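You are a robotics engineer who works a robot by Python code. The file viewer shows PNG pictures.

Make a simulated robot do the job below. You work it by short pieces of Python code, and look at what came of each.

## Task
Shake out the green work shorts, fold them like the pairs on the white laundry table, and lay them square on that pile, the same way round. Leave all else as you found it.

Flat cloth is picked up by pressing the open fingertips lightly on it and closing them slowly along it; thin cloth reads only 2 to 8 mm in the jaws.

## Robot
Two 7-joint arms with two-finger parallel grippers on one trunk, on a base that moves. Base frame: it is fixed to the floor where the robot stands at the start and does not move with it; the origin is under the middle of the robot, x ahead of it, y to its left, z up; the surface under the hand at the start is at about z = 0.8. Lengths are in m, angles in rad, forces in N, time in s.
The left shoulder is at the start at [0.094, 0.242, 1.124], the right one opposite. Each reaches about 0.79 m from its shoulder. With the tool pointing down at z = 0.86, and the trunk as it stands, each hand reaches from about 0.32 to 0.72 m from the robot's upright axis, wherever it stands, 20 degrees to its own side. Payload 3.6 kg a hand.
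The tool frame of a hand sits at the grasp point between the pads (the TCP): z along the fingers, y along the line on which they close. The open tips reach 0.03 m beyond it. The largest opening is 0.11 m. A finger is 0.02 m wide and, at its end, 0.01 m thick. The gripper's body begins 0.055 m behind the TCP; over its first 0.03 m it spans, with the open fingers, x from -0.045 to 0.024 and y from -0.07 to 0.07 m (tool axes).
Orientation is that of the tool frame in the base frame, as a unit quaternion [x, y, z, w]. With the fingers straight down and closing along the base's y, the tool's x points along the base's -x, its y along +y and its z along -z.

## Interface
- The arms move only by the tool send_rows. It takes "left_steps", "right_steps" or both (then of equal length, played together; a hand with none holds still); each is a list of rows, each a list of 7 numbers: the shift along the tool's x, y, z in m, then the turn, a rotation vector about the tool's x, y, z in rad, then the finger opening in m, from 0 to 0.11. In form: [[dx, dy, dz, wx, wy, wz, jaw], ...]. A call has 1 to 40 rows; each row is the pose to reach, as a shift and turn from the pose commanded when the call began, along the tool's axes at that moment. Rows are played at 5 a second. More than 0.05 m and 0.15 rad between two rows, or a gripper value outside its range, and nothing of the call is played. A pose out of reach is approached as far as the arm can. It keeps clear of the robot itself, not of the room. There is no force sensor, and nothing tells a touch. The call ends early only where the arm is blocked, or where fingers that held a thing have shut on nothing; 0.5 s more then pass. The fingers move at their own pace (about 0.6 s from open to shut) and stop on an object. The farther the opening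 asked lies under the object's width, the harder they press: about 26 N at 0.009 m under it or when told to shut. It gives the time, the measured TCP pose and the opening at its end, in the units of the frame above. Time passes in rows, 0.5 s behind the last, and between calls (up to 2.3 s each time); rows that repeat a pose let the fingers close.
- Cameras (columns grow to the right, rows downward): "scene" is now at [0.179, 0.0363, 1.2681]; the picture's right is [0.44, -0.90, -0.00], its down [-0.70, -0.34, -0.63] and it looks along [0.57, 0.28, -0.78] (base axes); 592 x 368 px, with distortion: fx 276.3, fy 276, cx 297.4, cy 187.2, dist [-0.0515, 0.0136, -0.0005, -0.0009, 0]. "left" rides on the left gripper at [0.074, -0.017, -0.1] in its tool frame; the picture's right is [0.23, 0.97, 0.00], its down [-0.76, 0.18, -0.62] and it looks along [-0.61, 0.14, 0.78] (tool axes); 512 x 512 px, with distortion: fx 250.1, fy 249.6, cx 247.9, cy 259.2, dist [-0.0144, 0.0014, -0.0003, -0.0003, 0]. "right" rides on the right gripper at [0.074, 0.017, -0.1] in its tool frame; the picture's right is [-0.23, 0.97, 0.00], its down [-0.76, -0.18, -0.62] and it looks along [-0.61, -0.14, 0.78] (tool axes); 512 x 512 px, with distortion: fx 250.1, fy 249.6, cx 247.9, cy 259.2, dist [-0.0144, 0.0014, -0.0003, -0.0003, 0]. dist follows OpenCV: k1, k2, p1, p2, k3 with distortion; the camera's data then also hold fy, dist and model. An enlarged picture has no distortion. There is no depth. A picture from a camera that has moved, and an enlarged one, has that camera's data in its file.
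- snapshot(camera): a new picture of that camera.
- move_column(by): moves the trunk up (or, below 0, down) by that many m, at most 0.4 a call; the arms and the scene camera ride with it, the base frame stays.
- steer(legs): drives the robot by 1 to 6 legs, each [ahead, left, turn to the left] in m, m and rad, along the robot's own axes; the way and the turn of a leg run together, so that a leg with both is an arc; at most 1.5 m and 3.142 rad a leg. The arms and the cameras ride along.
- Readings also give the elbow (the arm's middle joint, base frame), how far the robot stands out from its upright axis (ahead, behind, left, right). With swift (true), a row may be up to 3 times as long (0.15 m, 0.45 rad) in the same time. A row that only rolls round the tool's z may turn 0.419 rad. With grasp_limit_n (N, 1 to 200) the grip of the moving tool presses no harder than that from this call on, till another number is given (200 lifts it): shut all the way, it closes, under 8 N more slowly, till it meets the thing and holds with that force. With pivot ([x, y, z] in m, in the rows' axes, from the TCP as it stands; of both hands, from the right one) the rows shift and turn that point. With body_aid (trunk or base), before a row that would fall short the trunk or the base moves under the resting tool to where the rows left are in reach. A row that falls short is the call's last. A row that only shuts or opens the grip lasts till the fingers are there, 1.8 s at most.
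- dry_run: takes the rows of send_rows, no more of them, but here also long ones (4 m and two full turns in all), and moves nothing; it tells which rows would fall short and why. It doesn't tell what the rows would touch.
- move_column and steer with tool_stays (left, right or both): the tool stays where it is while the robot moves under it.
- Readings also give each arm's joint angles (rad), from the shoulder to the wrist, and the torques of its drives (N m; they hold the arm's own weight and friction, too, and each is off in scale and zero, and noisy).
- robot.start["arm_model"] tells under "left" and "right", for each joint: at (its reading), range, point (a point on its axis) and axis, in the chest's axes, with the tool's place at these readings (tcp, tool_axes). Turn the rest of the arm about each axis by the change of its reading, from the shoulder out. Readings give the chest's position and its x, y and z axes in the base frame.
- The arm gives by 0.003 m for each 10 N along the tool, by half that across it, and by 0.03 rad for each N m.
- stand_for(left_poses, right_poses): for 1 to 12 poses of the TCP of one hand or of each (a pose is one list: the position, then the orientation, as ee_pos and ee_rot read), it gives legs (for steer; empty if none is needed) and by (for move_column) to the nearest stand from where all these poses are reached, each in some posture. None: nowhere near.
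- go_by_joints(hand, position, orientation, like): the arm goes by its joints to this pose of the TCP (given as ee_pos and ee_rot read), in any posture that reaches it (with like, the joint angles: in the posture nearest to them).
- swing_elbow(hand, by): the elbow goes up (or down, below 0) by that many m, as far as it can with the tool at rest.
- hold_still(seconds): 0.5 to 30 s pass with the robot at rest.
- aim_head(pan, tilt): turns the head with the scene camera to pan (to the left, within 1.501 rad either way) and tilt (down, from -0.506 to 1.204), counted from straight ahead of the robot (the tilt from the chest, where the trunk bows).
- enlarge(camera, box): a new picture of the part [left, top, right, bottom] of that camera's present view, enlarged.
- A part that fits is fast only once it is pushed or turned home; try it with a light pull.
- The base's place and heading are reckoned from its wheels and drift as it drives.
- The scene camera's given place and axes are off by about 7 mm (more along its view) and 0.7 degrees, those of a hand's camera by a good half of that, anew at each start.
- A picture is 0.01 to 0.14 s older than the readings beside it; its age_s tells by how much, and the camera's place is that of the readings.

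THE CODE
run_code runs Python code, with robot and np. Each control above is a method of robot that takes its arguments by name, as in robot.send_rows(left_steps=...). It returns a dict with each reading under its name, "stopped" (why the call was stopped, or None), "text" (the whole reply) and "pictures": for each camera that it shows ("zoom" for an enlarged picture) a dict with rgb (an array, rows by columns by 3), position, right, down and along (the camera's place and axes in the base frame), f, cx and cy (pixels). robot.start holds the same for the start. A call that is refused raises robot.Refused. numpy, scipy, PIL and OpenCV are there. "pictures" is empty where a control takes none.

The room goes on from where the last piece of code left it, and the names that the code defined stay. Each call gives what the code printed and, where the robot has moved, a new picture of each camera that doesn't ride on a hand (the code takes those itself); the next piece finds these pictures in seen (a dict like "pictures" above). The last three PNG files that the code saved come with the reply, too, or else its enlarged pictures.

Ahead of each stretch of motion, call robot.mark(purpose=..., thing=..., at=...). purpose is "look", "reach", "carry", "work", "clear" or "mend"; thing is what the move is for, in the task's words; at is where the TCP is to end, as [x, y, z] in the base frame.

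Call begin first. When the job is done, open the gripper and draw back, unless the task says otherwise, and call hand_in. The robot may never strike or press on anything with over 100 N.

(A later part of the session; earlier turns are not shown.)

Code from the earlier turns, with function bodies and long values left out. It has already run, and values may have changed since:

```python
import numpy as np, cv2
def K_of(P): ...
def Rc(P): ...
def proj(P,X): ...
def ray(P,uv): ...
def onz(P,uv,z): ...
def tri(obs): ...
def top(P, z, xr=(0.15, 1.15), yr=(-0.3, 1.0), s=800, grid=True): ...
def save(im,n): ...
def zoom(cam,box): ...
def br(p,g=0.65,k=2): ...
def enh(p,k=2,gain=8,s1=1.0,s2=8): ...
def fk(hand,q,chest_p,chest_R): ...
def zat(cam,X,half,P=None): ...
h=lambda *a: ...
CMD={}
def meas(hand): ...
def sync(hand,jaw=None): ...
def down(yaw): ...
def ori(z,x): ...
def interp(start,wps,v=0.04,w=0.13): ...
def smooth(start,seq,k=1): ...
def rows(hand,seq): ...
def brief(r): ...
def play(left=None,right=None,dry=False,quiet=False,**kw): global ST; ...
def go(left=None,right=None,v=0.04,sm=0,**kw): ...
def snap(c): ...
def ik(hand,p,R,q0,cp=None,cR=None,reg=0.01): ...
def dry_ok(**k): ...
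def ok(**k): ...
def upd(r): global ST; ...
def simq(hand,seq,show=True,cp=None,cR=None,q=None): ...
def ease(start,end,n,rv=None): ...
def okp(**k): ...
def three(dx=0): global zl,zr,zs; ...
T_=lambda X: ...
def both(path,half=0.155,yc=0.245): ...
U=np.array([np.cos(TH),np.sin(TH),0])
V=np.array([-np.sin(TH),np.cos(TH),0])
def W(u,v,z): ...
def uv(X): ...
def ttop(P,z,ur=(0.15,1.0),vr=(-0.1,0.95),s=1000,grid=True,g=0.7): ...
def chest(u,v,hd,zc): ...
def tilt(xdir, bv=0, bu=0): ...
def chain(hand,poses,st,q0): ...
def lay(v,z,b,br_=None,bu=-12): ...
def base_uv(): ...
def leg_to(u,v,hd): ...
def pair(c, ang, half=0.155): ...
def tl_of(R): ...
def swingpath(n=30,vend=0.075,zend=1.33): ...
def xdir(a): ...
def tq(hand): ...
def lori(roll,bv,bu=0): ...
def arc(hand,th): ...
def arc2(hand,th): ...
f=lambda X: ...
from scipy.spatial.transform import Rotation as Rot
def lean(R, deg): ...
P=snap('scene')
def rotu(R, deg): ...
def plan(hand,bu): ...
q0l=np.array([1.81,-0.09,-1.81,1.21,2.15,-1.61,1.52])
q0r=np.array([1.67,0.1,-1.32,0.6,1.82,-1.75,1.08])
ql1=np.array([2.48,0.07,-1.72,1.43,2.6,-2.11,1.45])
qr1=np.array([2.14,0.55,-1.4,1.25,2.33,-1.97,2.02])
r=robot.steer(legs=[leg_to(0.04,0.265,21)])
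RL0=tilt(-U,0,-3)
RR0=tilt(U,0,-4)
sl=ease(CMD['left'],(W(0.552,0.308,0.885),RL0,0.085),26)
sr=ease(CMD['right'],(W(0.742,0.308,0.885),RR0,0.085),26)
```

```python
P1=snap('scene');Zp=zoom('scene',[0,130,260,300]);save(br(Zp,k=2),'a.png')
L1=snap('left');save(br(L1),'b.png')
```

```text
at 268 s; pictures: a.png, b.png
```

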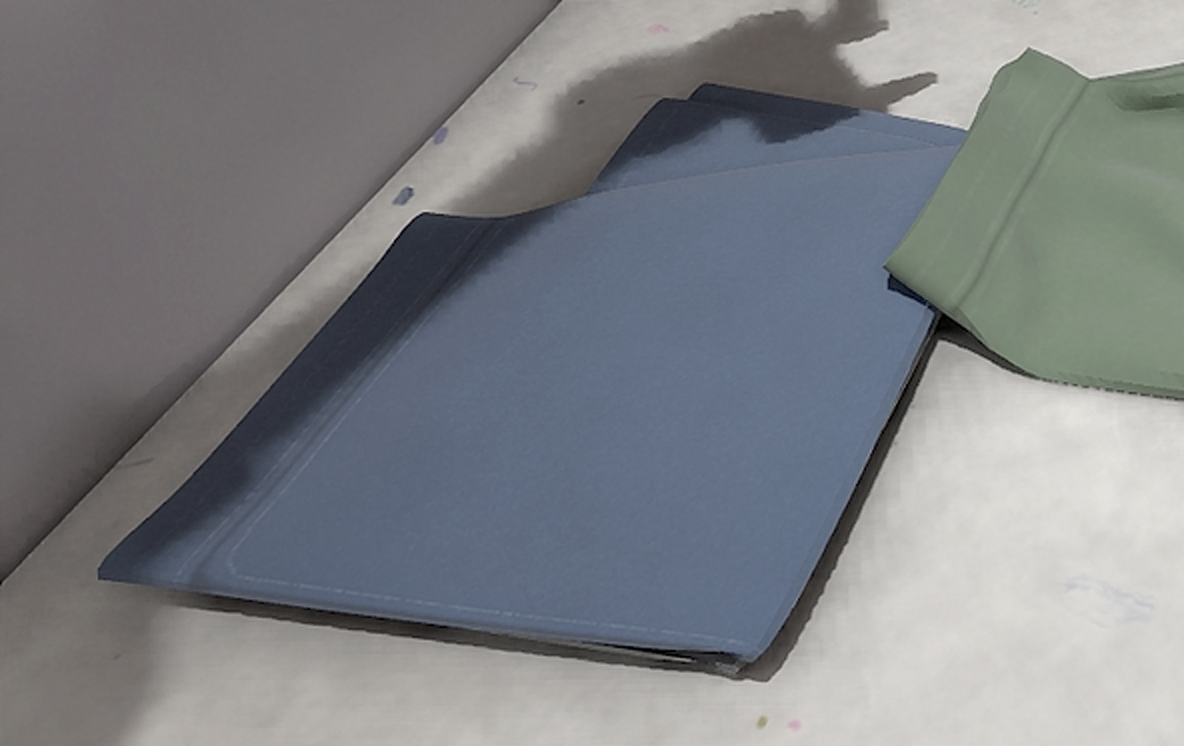

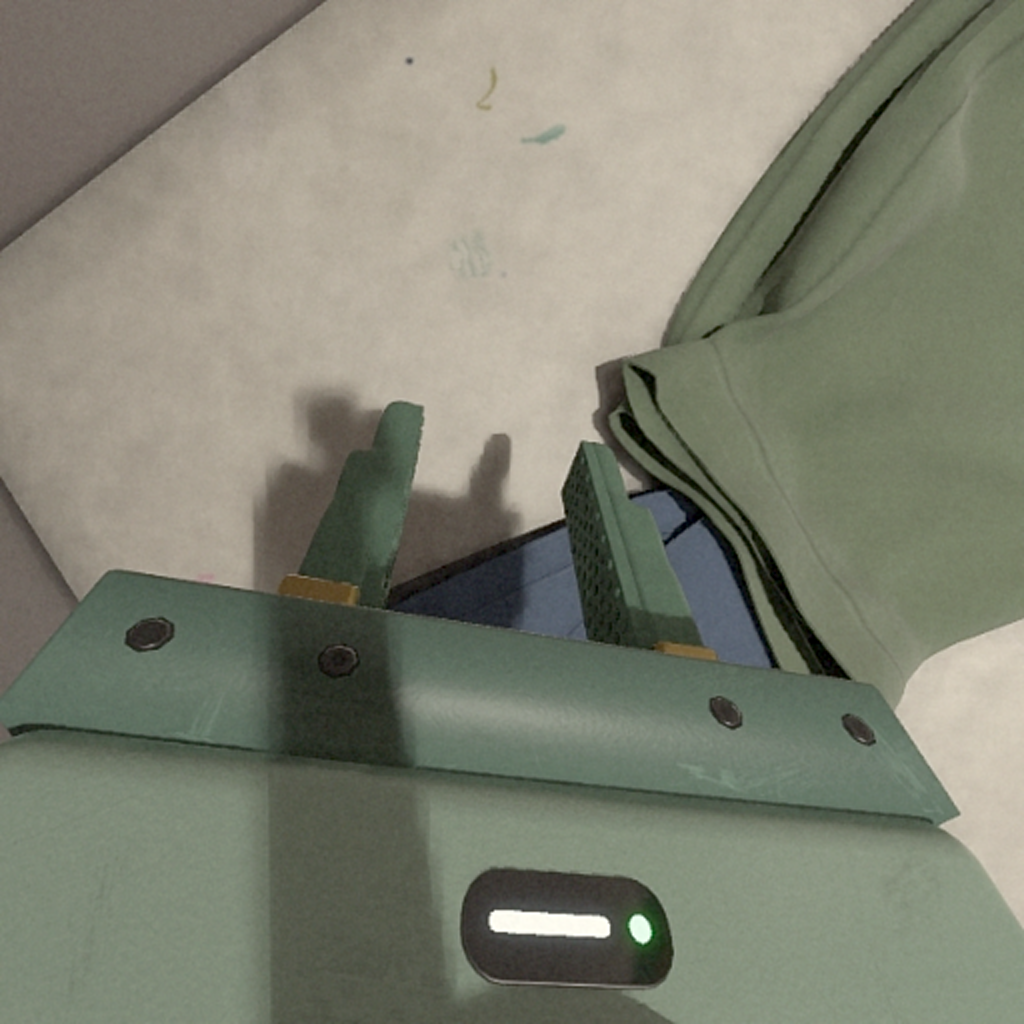

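```python
for nm,q in [('waist near',(100,578)),('waist far',(420,213)),('fold near',(755,660)),('leg far1',(662,99)),('leg far2',(705,84))]:
    print(nm,[f(onz(Zp,h(*q),z))[0].tolist() for z in (0.815,0.83)])
r=play(left=sl,right=sr)
P=snap('scene');save(br(P),'a.png')
L=snap('left');save(br(L),'b.png')
Rr=snap('right');save(br(Rr),'c.png')
```

```text
waist near [[0.356, 0.822, 0.815], [0.352, 0.804, 0.83]]
waist far [[0.55, 0.829, 0.815], [0.539, 0.811, 0.83]]
fold near [[0.368, 0.557, 0.815], [0.363, 0.549, 0.83]]
leg far1 [[0.649, 0.756, 0.815], [0.634, 0.74, 0.83]]
leg far2 [[0.664, 0.739, 0.815], [0.649, 0.724, 0.83]]
left [0.5953, 0.2118, 0.8855] open 0.084 q [1.885, -0.258, -1.719, 1.131, 2.185, -1.71, 1.539] elb [0.4489, 0.467, 1.1068] err [ 0.     -0.0009  0.0005] rot 0.005
right [0.7827, 0.181, 0.8852] open 0.0859 q [1.581, 0.384, -1.119, 1.021, 1.859, -2.11, -1.504] elb [0.541, 0.007, 1.033] err [ 0.     -0.0003  0.0002] rot 0.008
t 274.4 stop None robot [0.0856, 0.2573, 0.196] chest [0.169, 0.2733, 1.0949] out [0.75, 0.31, 0.31, 0.41]
at 274 s; pictures: scene, a.png, b.png, c.png
```

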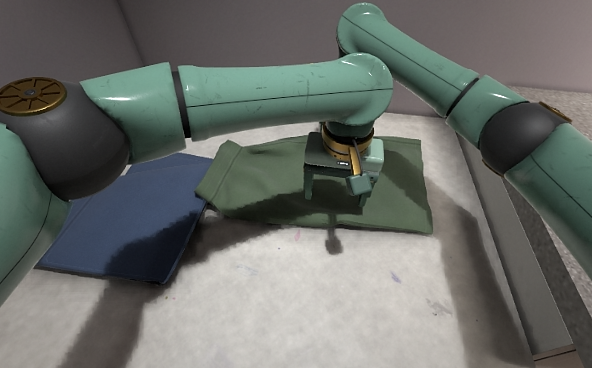

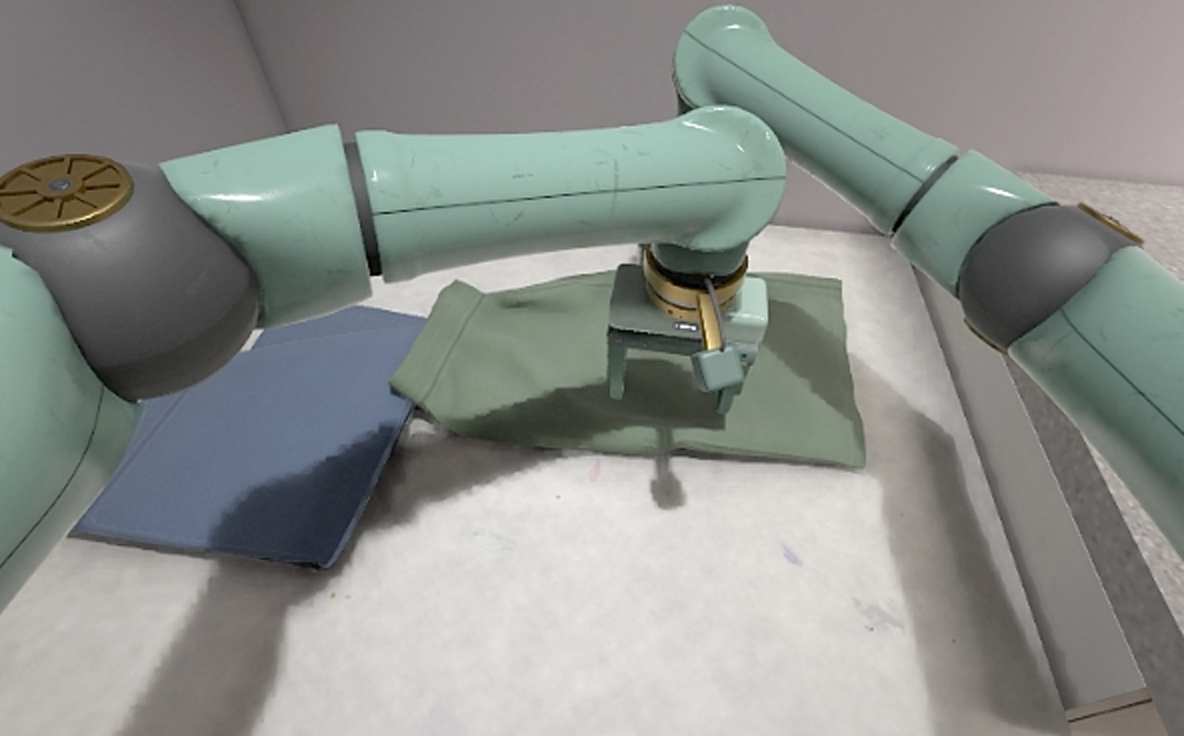

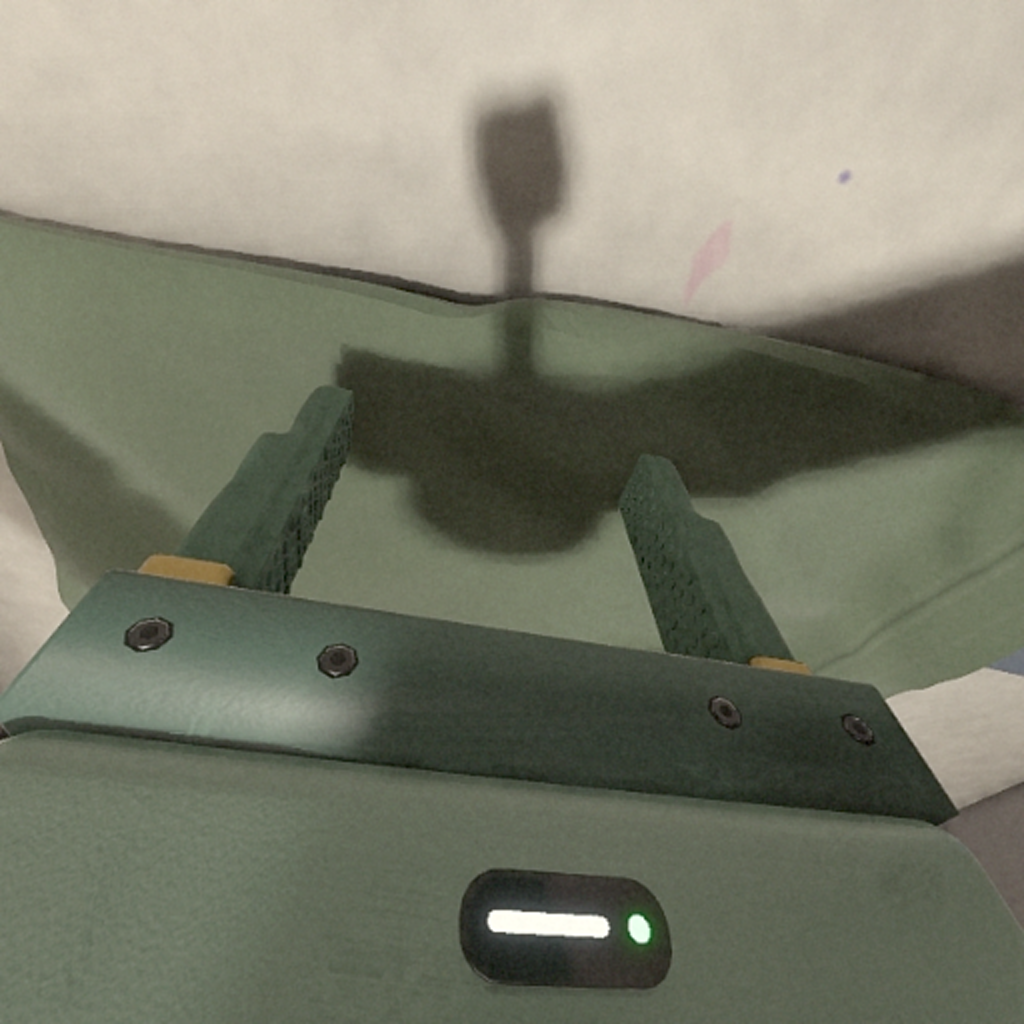

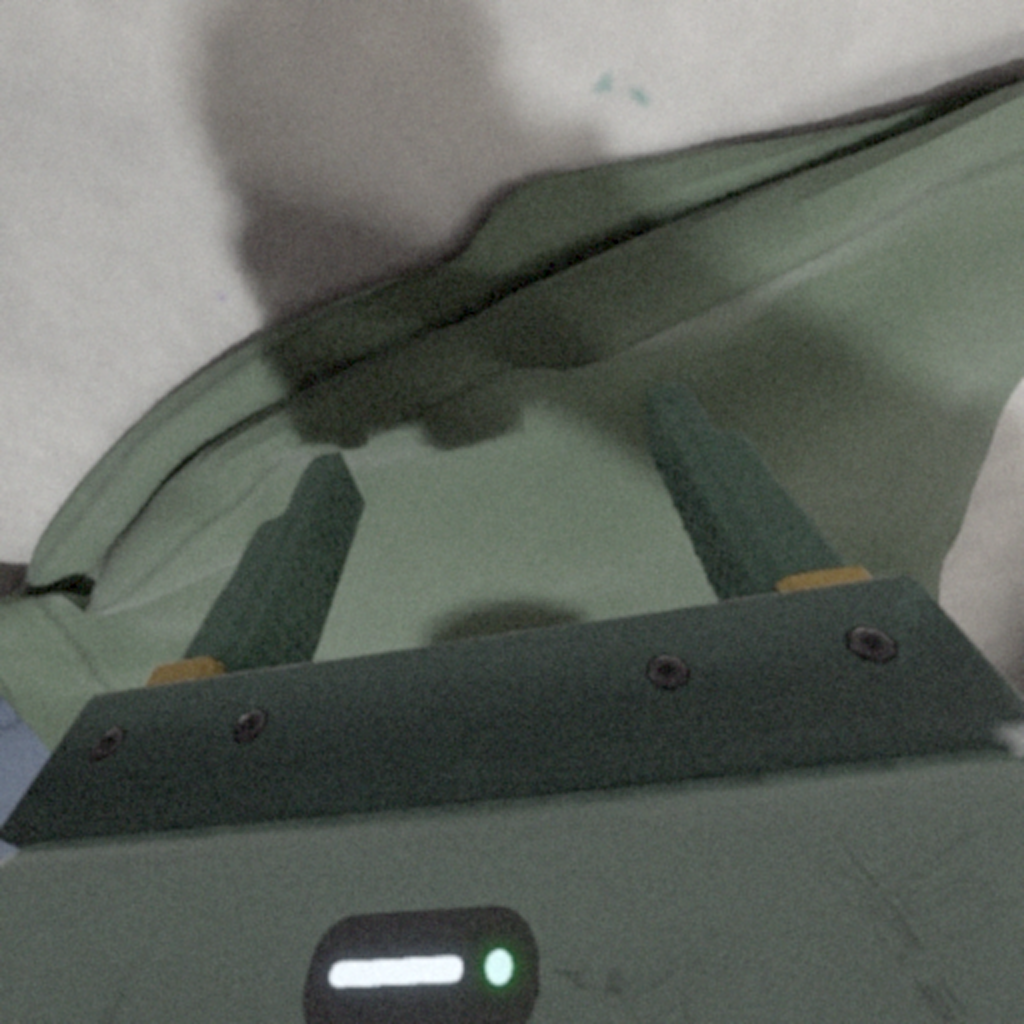

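```python
for nm,q in [('near',(10,218)),('near',(250,265)),('crotch',(475,305)),('near',(620,308)),('near',(850,358)),('near',(1010,415)),('hem',(5,440)),('hem',(58,590))]:
    print(nm,f(onz(L,h(*q),0.809)))
for nm,q in [('low',(300,312)),('low',(450,260)),('low',(520,182)),('low',(800,130)),('up',(300,395)),('up',(470,312)),('up',(640,228)),('up',(900,120)),('ridge',(500,372)),('ridge',(700,315)),('hem',(1015,390)),('hem',(942,570))]:
    print(nm,f(onz(Rr,h(*q),0.809)))
Zl=zoom('right',[120,60,400,260]);save(br(Zl,k=2),'a.png')
```

```text
near [[0.536 0.151 0.809]]
near [[0.534 0.222 0.809]]
crotch [[0.529 0.294 0.809]]
near [[0.519 0.342 0.809]]
near [[0.516 0.428 0.809]]
near [[0.521 0.504 0.809]]
hem [[0.626 0.117 0.809]]
hem [[0.725 0.106 0.809]]
low [[0.787 0.368 0.809]]
low [[0.791 0.313 0.809]]
low [[0.806 0.286 0.809]]
low [[0.801 0.206 0.809]]
up [[0.76  0.381 0.809]]
up [[0.774 0.311 0.809]]
up [[0.786 0.252 0.809]]
up [[0.797 0.179 0.809]]
ridge [[0.751 0.305 0.809]]
ridge [[0.755 0.234 0.809]]
hem [[0.703 0.121 0.809]]
hem [[0.614 0.125 0.809]]
at 274 s; pictures: a.png
```

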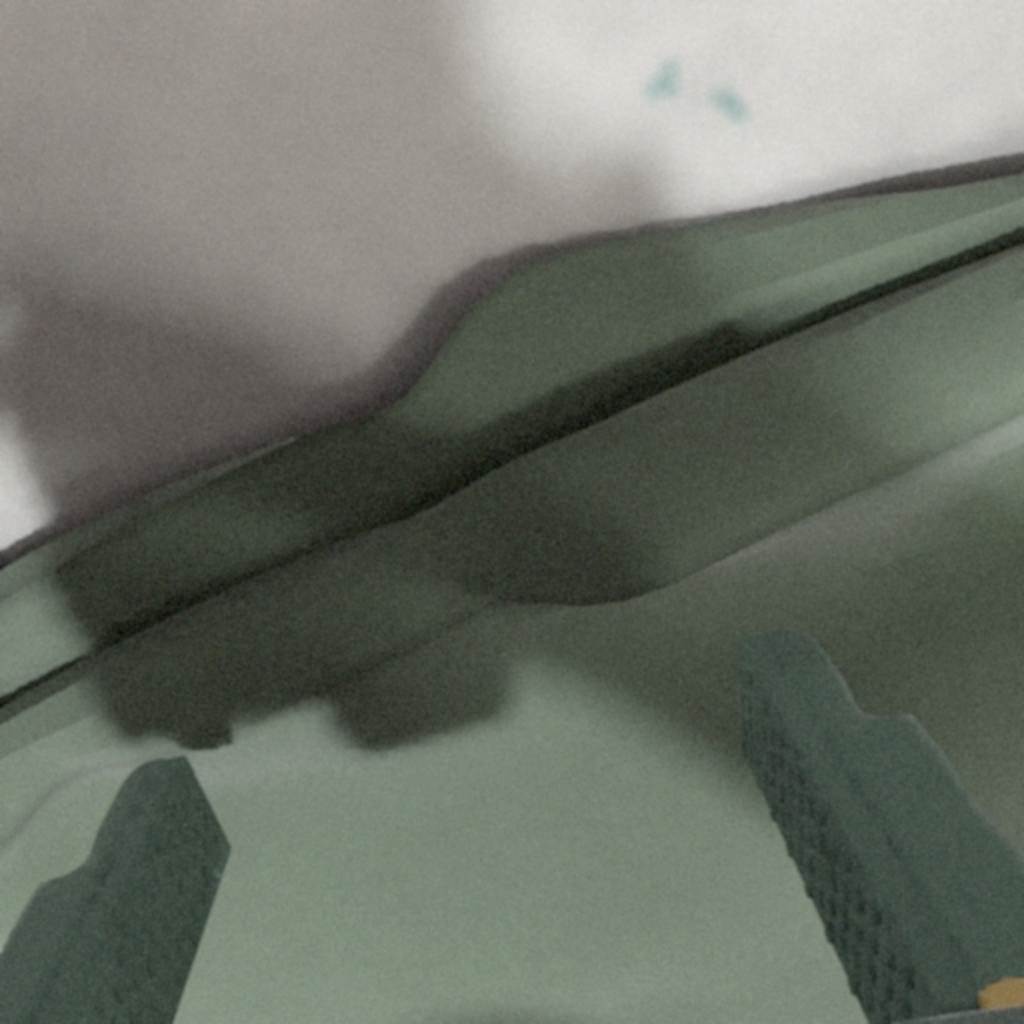

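```python
robot.mark(purpose='reach',thing='green work shorts',at=list(map(float,W(0.738,0.308,0.835))))
wl=[(W(0.555,0.308,0.845),RL0,0.085,3),(W(0.555,0.308,0.835),RL0,0.085,2)]
wr=[(W(0.737,0.308,0.845),RR0,0.085,3),(W(0.737,0.308,0.835),RR0,0.085,2)]
r=go(left=wl,right=wr)
L=snap('left');save(br(L,k=1),'b.png')
Rr=snap('right');save(br(Rr,k=1),'c.png')
```

```text
left [0.5977, 0.2118, 0.8365] open 0.0839 q [1.782, -0.272, -1.761, 1.089, 2.075, -1.635, 1.494] elb [0.448, 0.462, 1.075] err [-0.0005 -0.0004  0.0015] rot 0.003
right [0.7774, 0.1815, 0.8364] open 0.0847 q [1.491, 0.384, -1.119, 1.03, 1.751, -1.998, -1.562] elb [0.5351, 0.006, 1.007] err [-0.0003 -0.0006  0.0014] rot 0.01
t 275.9 stop None robot [0.0856, 0.2573, 0.196] chest [0.1685, 0.2733, 1.095] out [0.75, 0.31, 0.31, 0.41]
at 276 s; pictures: scene, b.png, c.png
```

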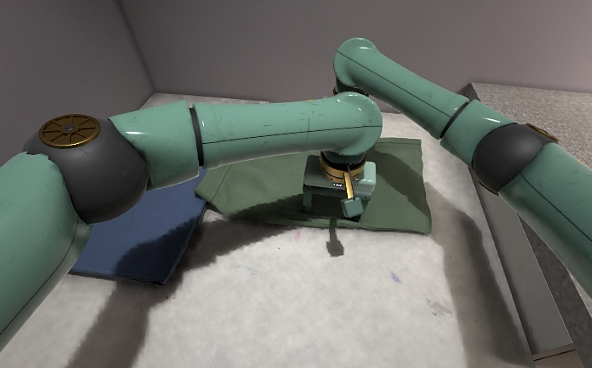

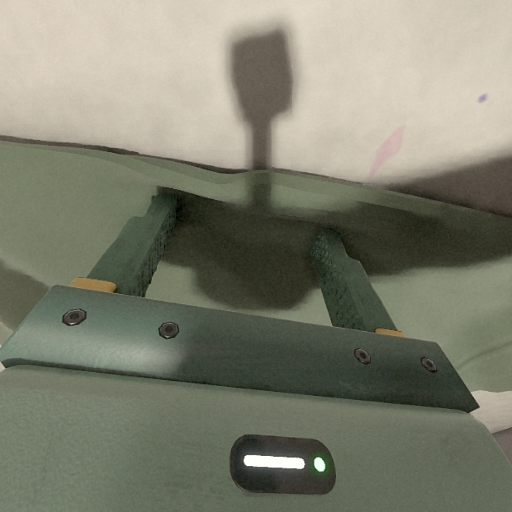

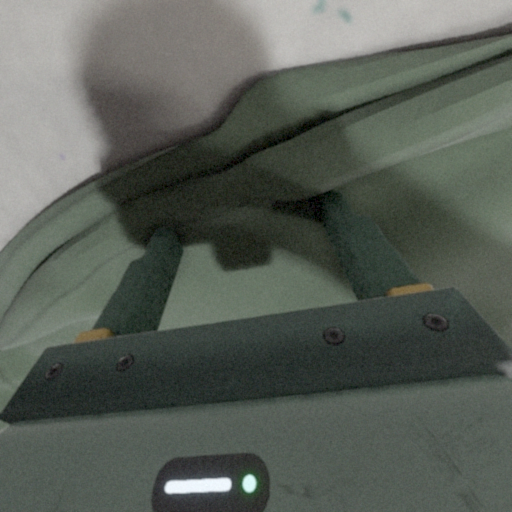

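```python
robot.mark(purpose='work',thing='green work shorts',at=list(map(float,W(0.737,0.308,0.8335))))
js=[0.08,0.074,0.067,0.06,0.053,0.046,0.039,0.032,0.025,0.018,0.008,0.0,0.0]
sl=[(W(0.555,0.308,0.8337),RL0,j) for j in js]
sr=[(W(0.737,0.308,0.8337),RR0,j) for j in js]
r=play(left=sl,right=sr)
P=snap('scene');save(br(P),'a.png')
L=snap('left');save(br(L),'b.png')
Rr=snap('right');save(br(Rr),'c.png')
```

```text
left [0.5981, 0.2125, 0.8363] open 0.0107 q [1.782, -0.276, -1.763, 1.084, 2.072, -1.639, 1.492] elb [0.448, 0.4609, 1.075] err [-0.0001  0.0003  0.0026] rot 0.005
right [0.7766, 0.1838, 0.838] open 0.0093 q [1.491, 0.382, -1.117, 1.031, 1.751, -1.998, -1.564] elb [0.535, 0.0071, 1.0071] err [-0.0011  0.0017  0.0043] rot 0.009
t 280.9 stop None robot [0.0856, 0.2573, 0.196] chest [0.1679, 0.2736, 1.0952] out [0.75, 0.31, 0.31, 0.41]
at 281 s; pictures: scene, a.png, b.png, c.png
```

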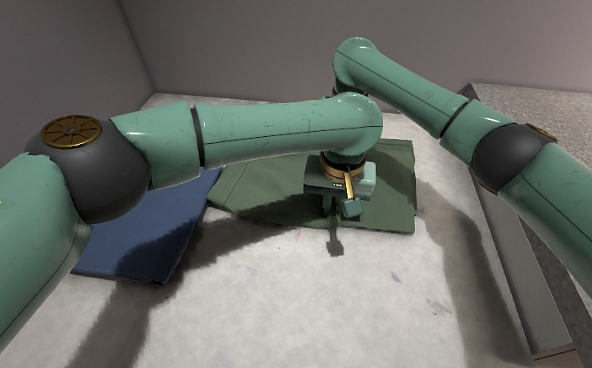

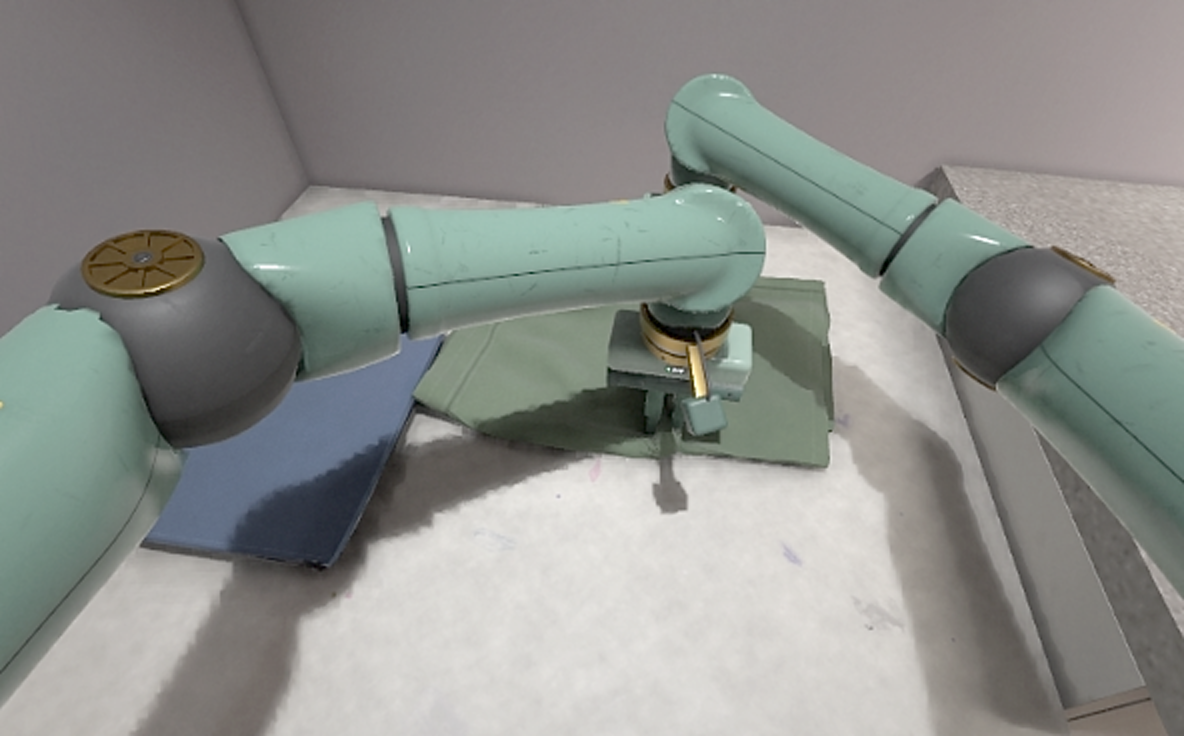

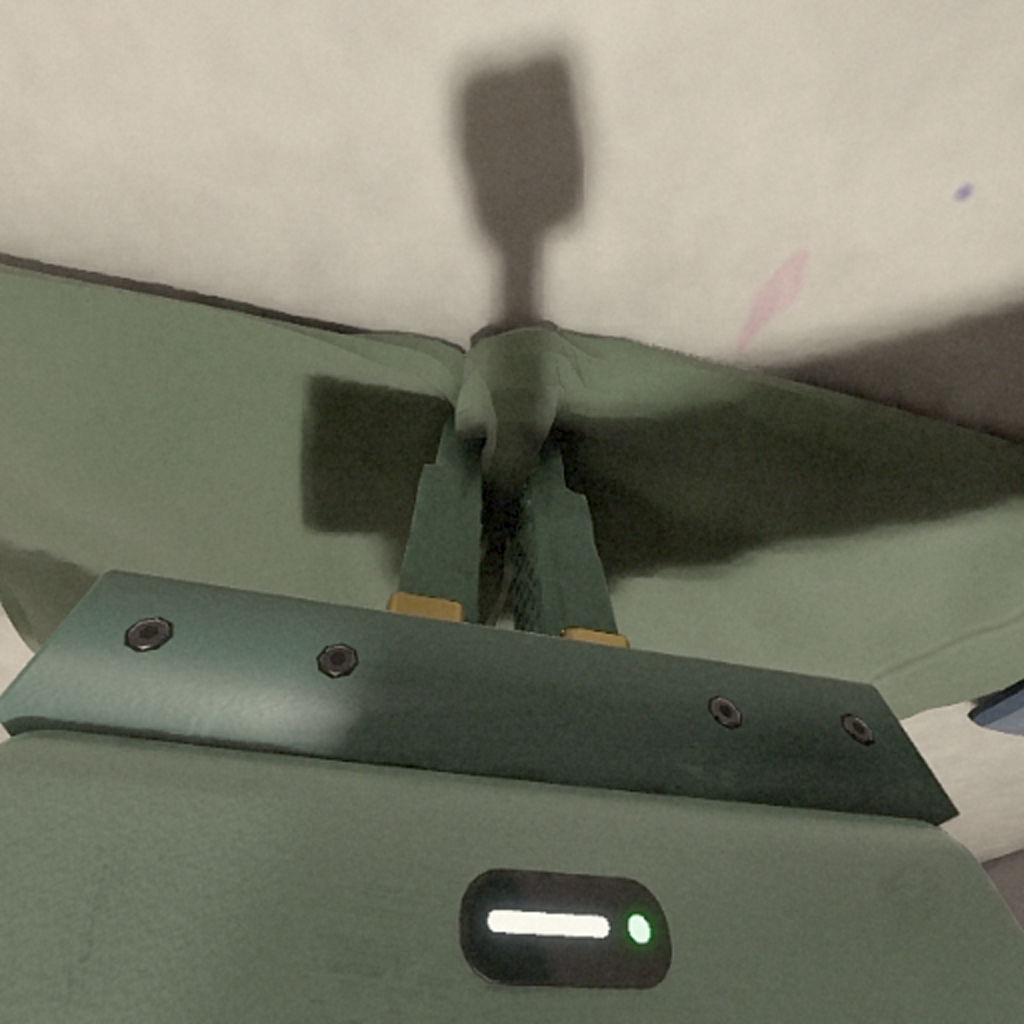

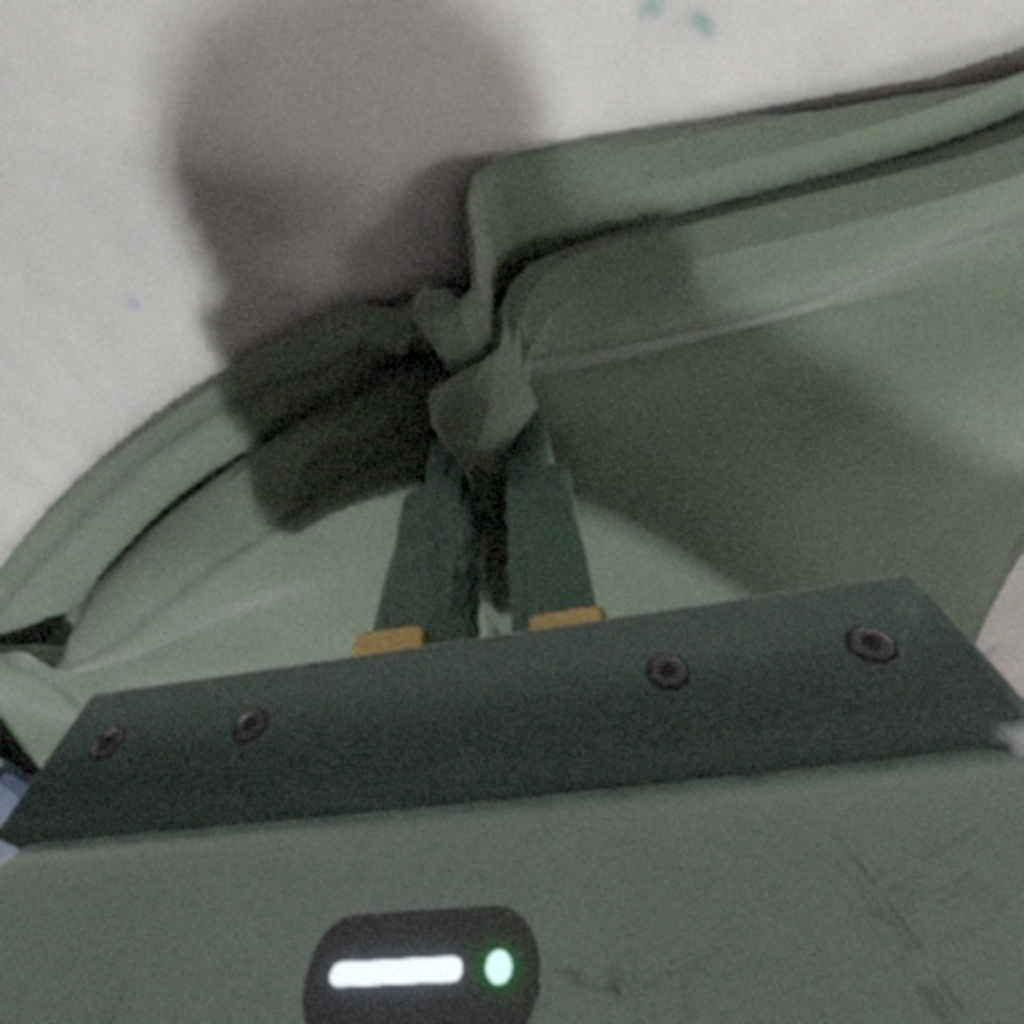

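```python
robot.mark(purpose='work',thing='green work shorts',at=list(map(float,W(0.737,0.308,0.90))))
wl=[(W(0.555,0.308,0.85),RL0,0,2),(W(0.555,0.308,0.90),RL0,0,4)]
wr=[(W(0.737,0.308,0.85),RR0,0,2),(W(0.737,0.308,0.90),RR0,0,4)]
r=go(left=wl,right=wr)
P=snap('scene');save(br(zoom('scene',[200,120,440,270])),'a.png')
L=snap('left');save(br(L),'b.png')
Rr=snap('right');save(br(Rr),'c.png')
```

```text
left [0.5979, 0.2115, 0.8998] open 0.0102 q [1.929, -0.264, -1.717, 1.119, 2.231, -1.726, 1.531] elb [0.448, 0.465, 1.1169] err [-0.0003 -0.0007 -0.0002] rot 0.007
right [0.7776, 0.1818, 0.8998] open 0.0086 q [1.604, 0.396, -1.117, 1.065, 1.911, -2.171, -1.447] elb [0.543, 0.004, 1.0379] err [-0.0001 -0.0003 -0.0002] rot 0.002
t 282.5 stop None robot [0.0855, 0.2573, 0.196] chest [0.1702, 0.2734, 1.0931] out [0.75, 0.31, 0.31, 0.42]
at 283 s; pictures: scene, a.png, b.png, c.png
```

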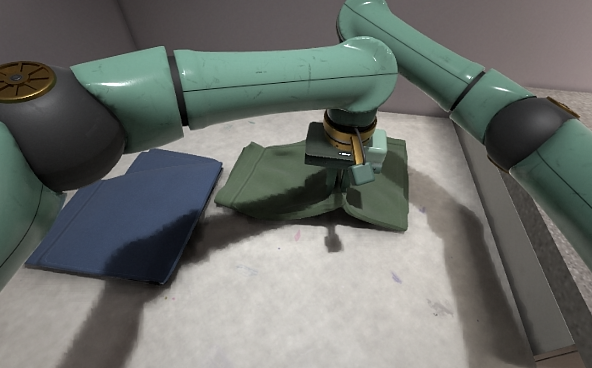

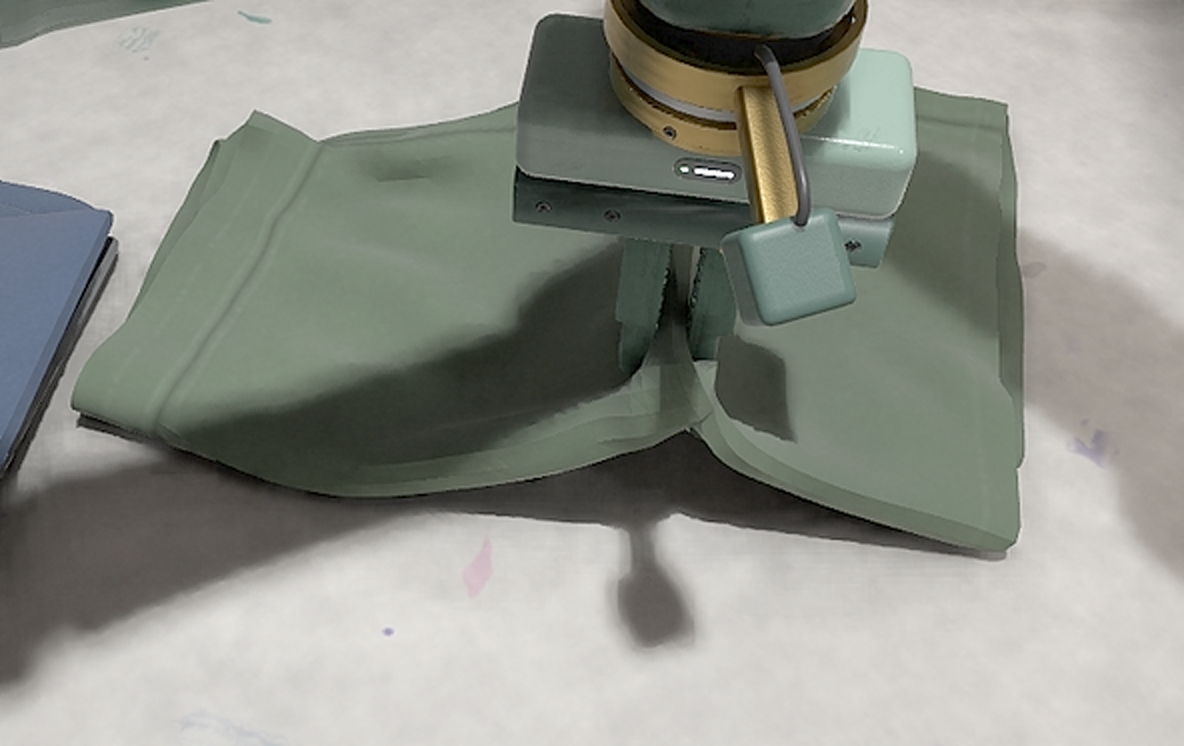

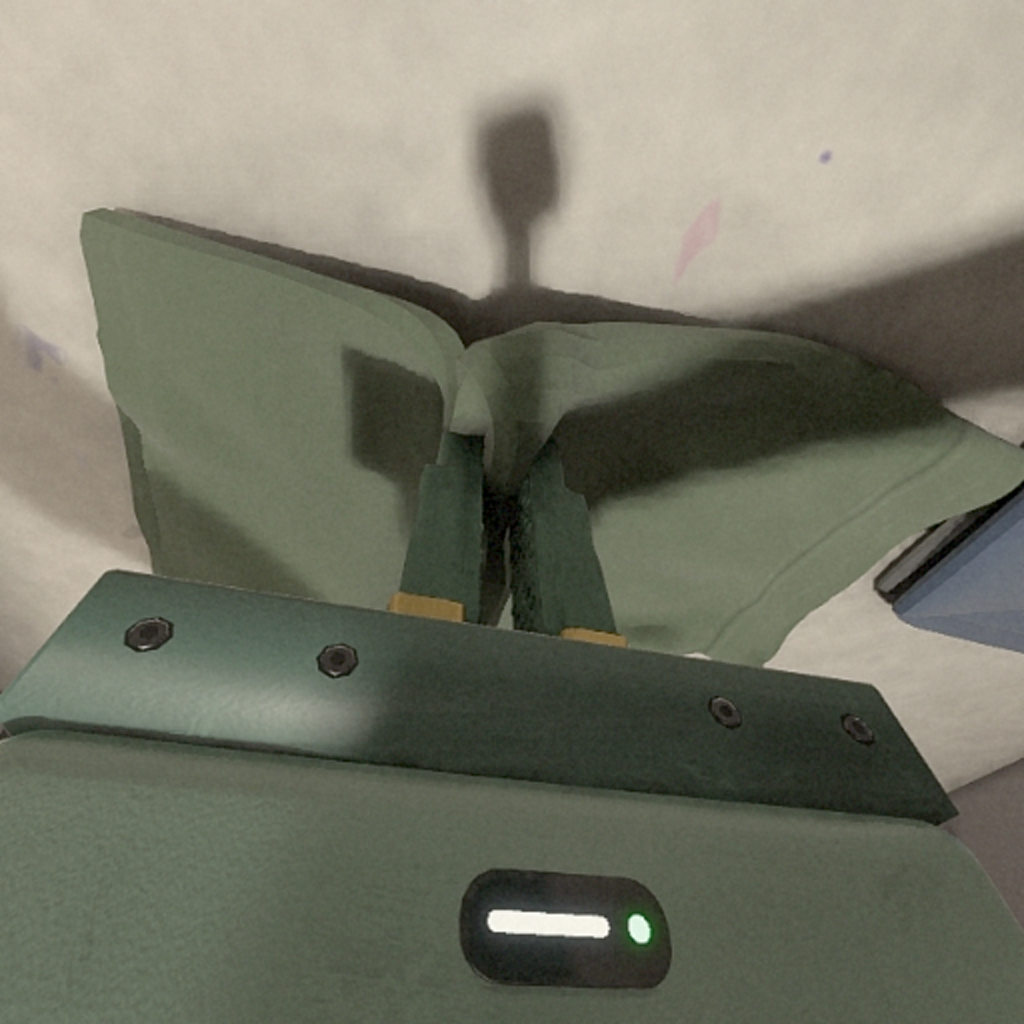

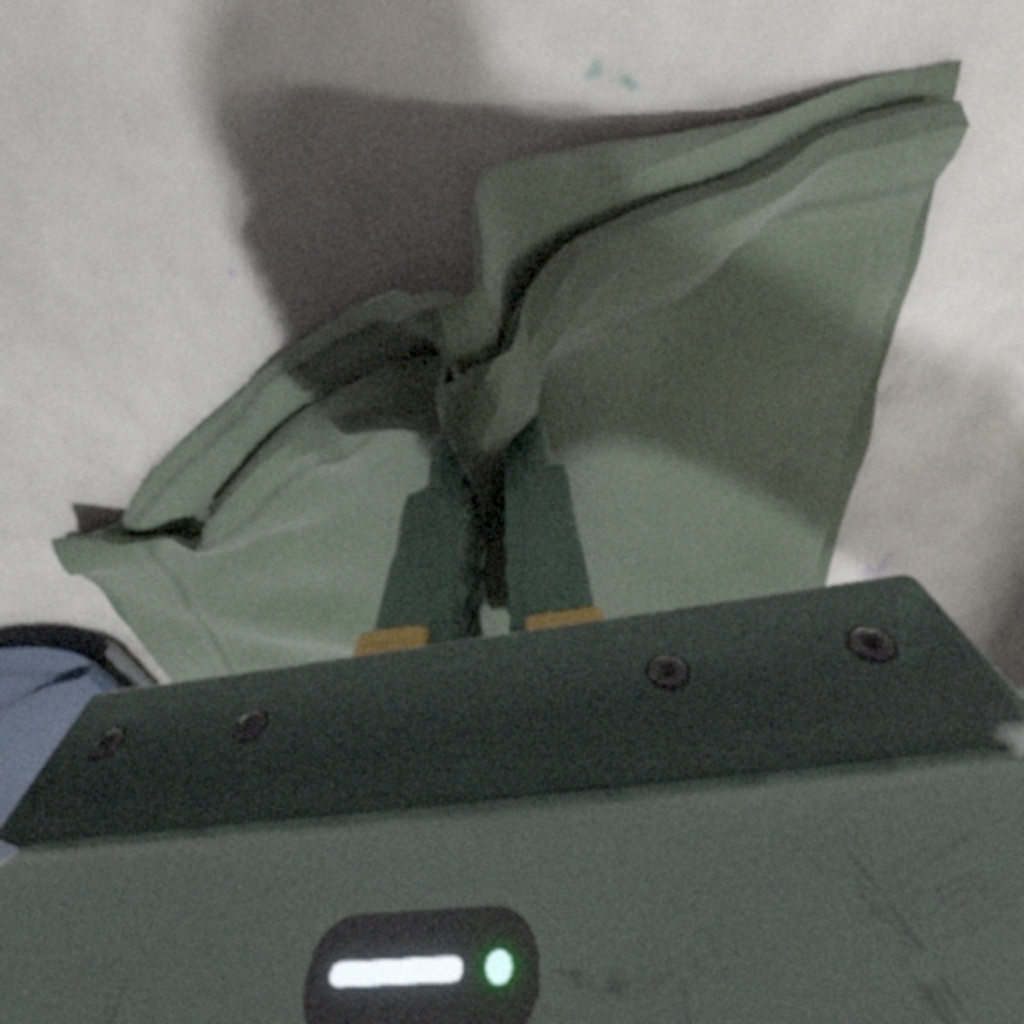

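```python
wl=[(W(0.552,0.312,1.0),RL0,0,5),(W(0.545,0.325,1.08),RL0,0,5),(W(0.525,0.345,1.135),rotu(RL0,4),0,5)]
wr=[(W(0.734,0.312,1.0),RR0,0,5),(W(0.727,0.325,1.08),RR0,0,5),(W(0.707,0.345,1.135),rotu(RR0,4),0,5)]
if ok(left=wl,right=wr):
    robot.mark(purpose='work',thing='green work shorts',at=list(map(float,wr[-1][0])))
    r=go(left=wl,right=wr)
    P=snap('scene');save(br(P),'a.png')
    L=snap('left');save(br(L),'b.png')
    Rr=snap('right');save(br(Rr),'c.png')
```

```text
every row is in reach
left [0.575, 0.2529, 1.1351] open 0.0102 q [2.409, -0.208, -1.588, 0.995, 2.848, -2.232, 1.665] elb [0.402, 0.4718, 1.2552] err [ 0.0003 -0.0007  0.0001] rot 0.004
right [0.7538, 0.2225, 1.1352] open 0.0085 q [2.119, 0.215, -1.222, 0.74, 2.506, -2.585, -1.176] elb [0.5311, 0.0589, 1.1911] err [-0.0004 -0.0011  0.0002] rot 0.001
t 286.0 stop None robot [0.0855, 0.2573, 0.196] chest [0.1701, 0.2734, 1.0931] out [0.73, 0.31, 0.3, 0.36]
at 288 s; pictures: scene, a.png, b.png, c.png
```

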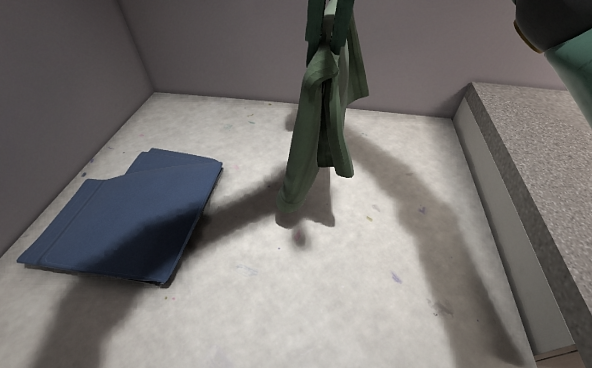

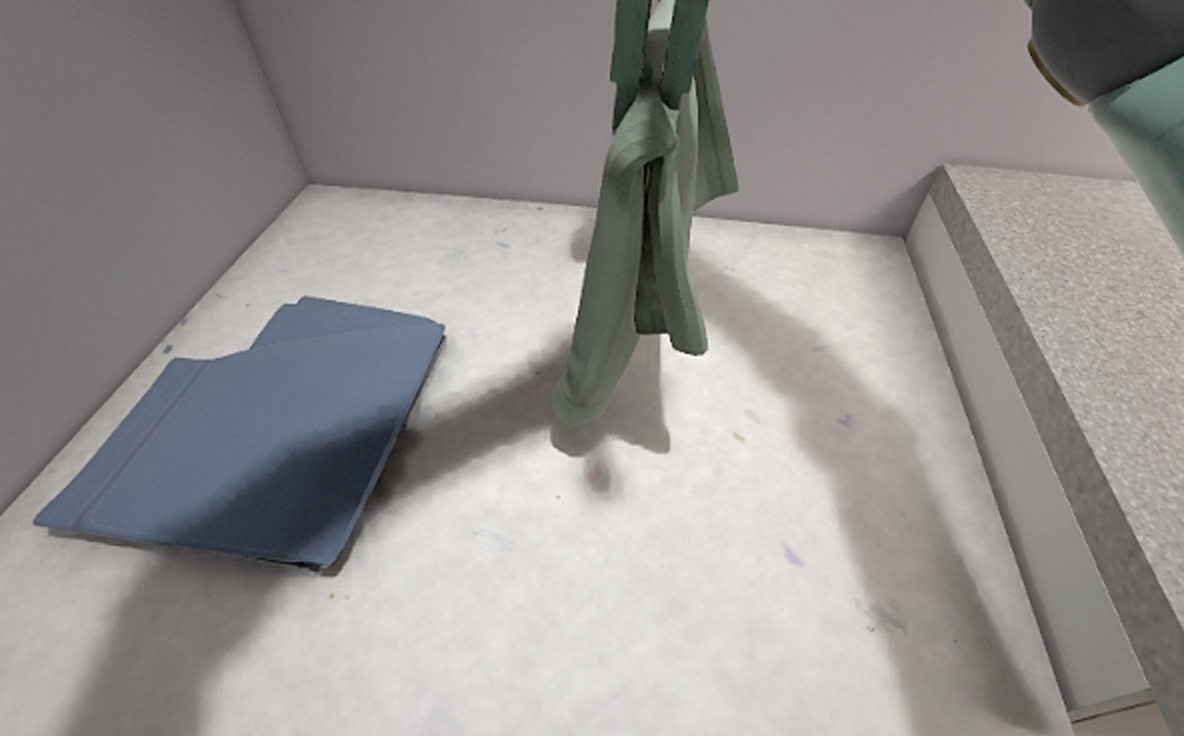

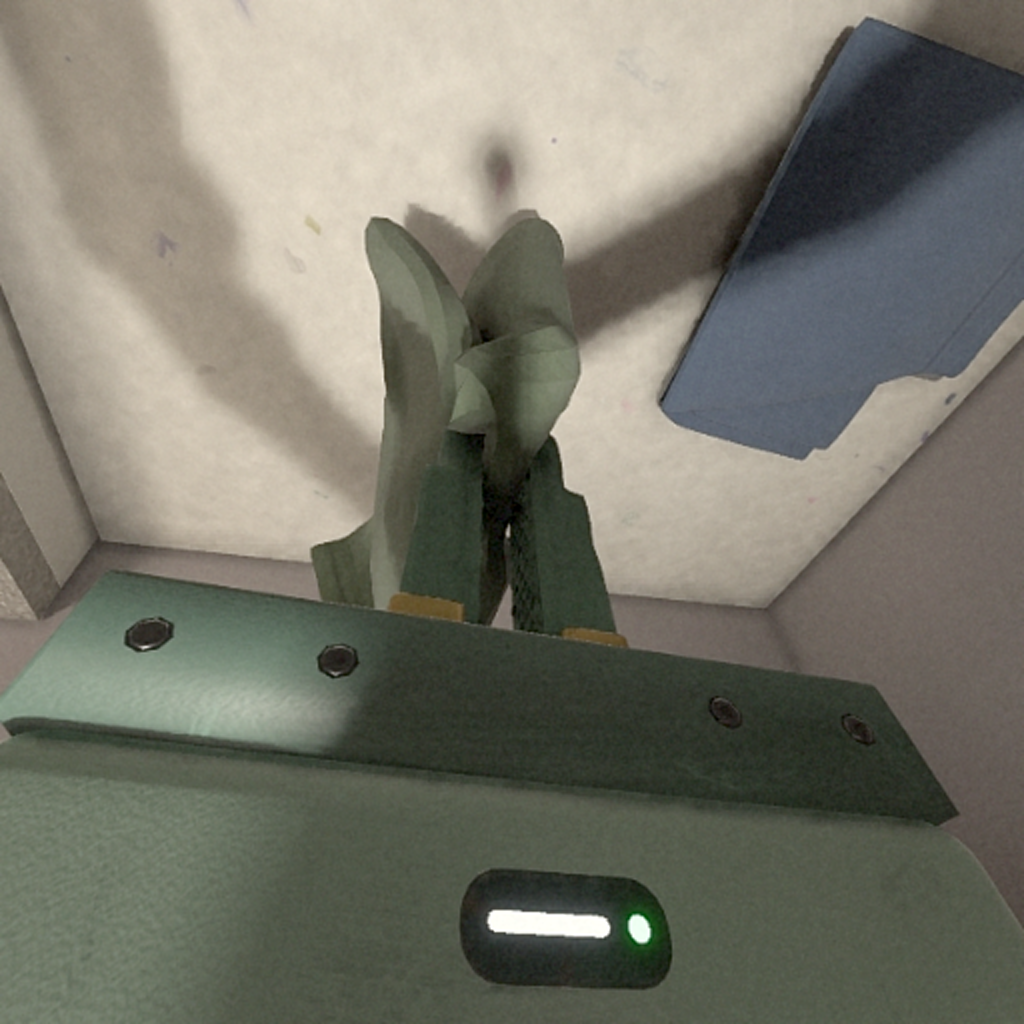

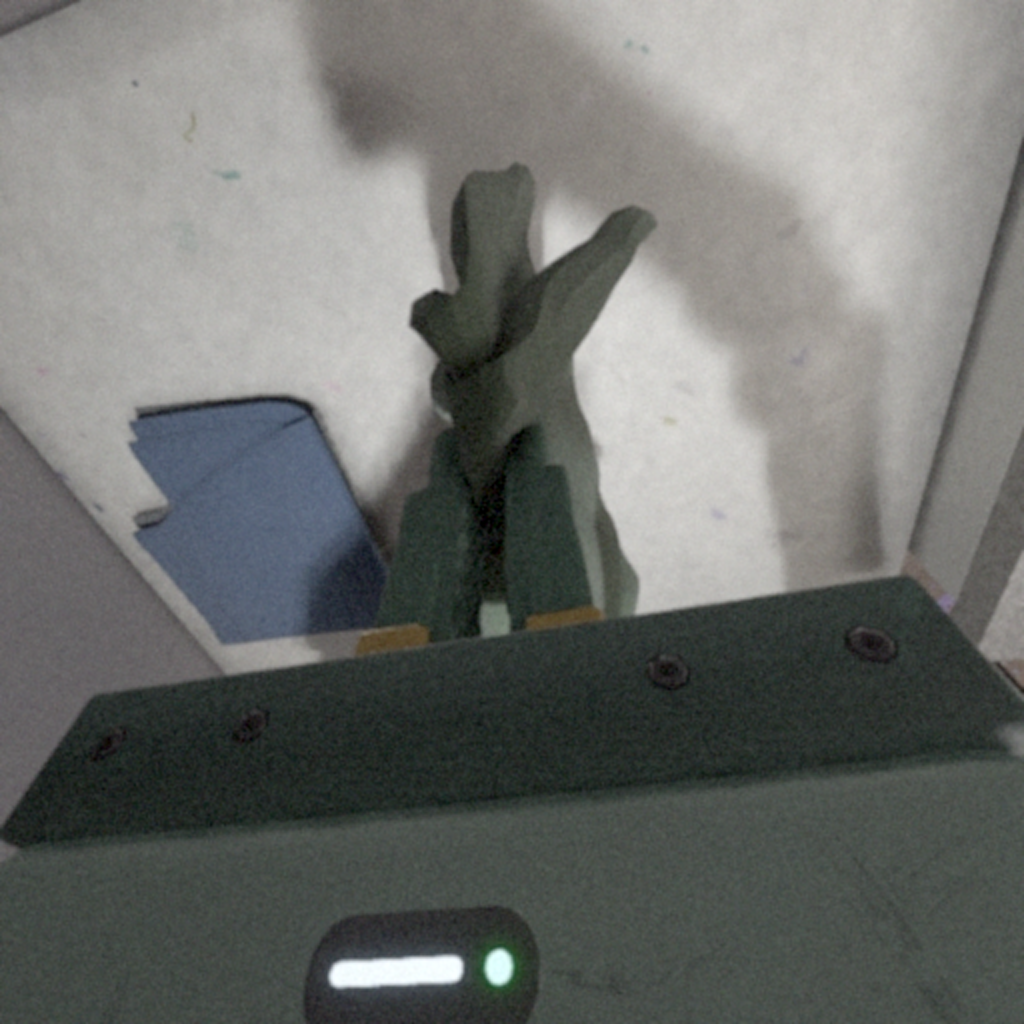

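```python
def T(name,obs):
    o=tri(obs); X=o[0] if isinstance(o,tuple) else o
    print(name,f(X),o[1] if isinstance(o,tuple) else '')
T('fold near',[(P,h(335,565)),(L,h(867,18))])
T('fold far',[(P,h(444,325)),(L,h(663,408)),(Rr,h(307,415))])
T('leg far2',[(P,h(302,297)),(L,h(803,459)),(Rr,h(136,413))])
T('leg far1',[(P,h(284,305)),(L,h(828,448)),(Rr,h(129,423))])
T('waist far',[(P,h(175,359)),(L,h(955,376)),(Rr,h(134,534))])
T('waist near',[(P,h(34,523)),(Rr,h(222,644))])
T('green outer leg inner hem',[(P,h(703,352)),(L,h(372,220))])
T('green outer leg outer hem',[(P,h(738,190)),(L,h(312,548)),(Rr,h(650,215))])
T('green waist centre',[(P,h(575,422)),(L,h(535,218))])
Zs=zoom('scene',[240,0,400,230]);save(br(Zs,k=2),'a.png')
```

```text
fold near [[0.367 0.549 0.827]] [array([-1.8, -0.7]), array([-2.3, -0.7])]
fold far [[0.637 0.557 0.824]] [array([-0.8, -0.7]), array([3.4, 1.2]), array([ 4.6, -1.7])]
leg far2 [[0.669 0.743 0.81 ]] [array([ 1.2, -0.1]), array([2.9, 0.1]), array([ 1.2, -1. ])]
leg far1 [[0.657 0.767 0.803]] [array([0.1, 0.4]), array([1., 1.]), array([ 1.2, -0.3])]
waist far [[0.546 0.819 0.825]] [array([-0.1, -1.9]), array([ 5.8, -0.3]), array([ 3.8, -2.8])]
waist near [[0.357 0.823 0.825]] [array([-4.5, -1.9]), array([ 2.4, -1.6])]
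green outer leg inner hem [[0.507 0.292 0.961]] [array([0.8, 0. ]), array([1.2, 0.2])]
green outer leg outer hem [[0.742 0.267 0.951]] [array([-0.5, -0.3]), array([ 4.6, -0.3]), array([ 8.3, -1.6])]
green waist centre [[0.506 0.384 0.86 ]] [array([0.8, 0.2]), array([1. , 0.3])]
at 288 s; pictures: a.png
```

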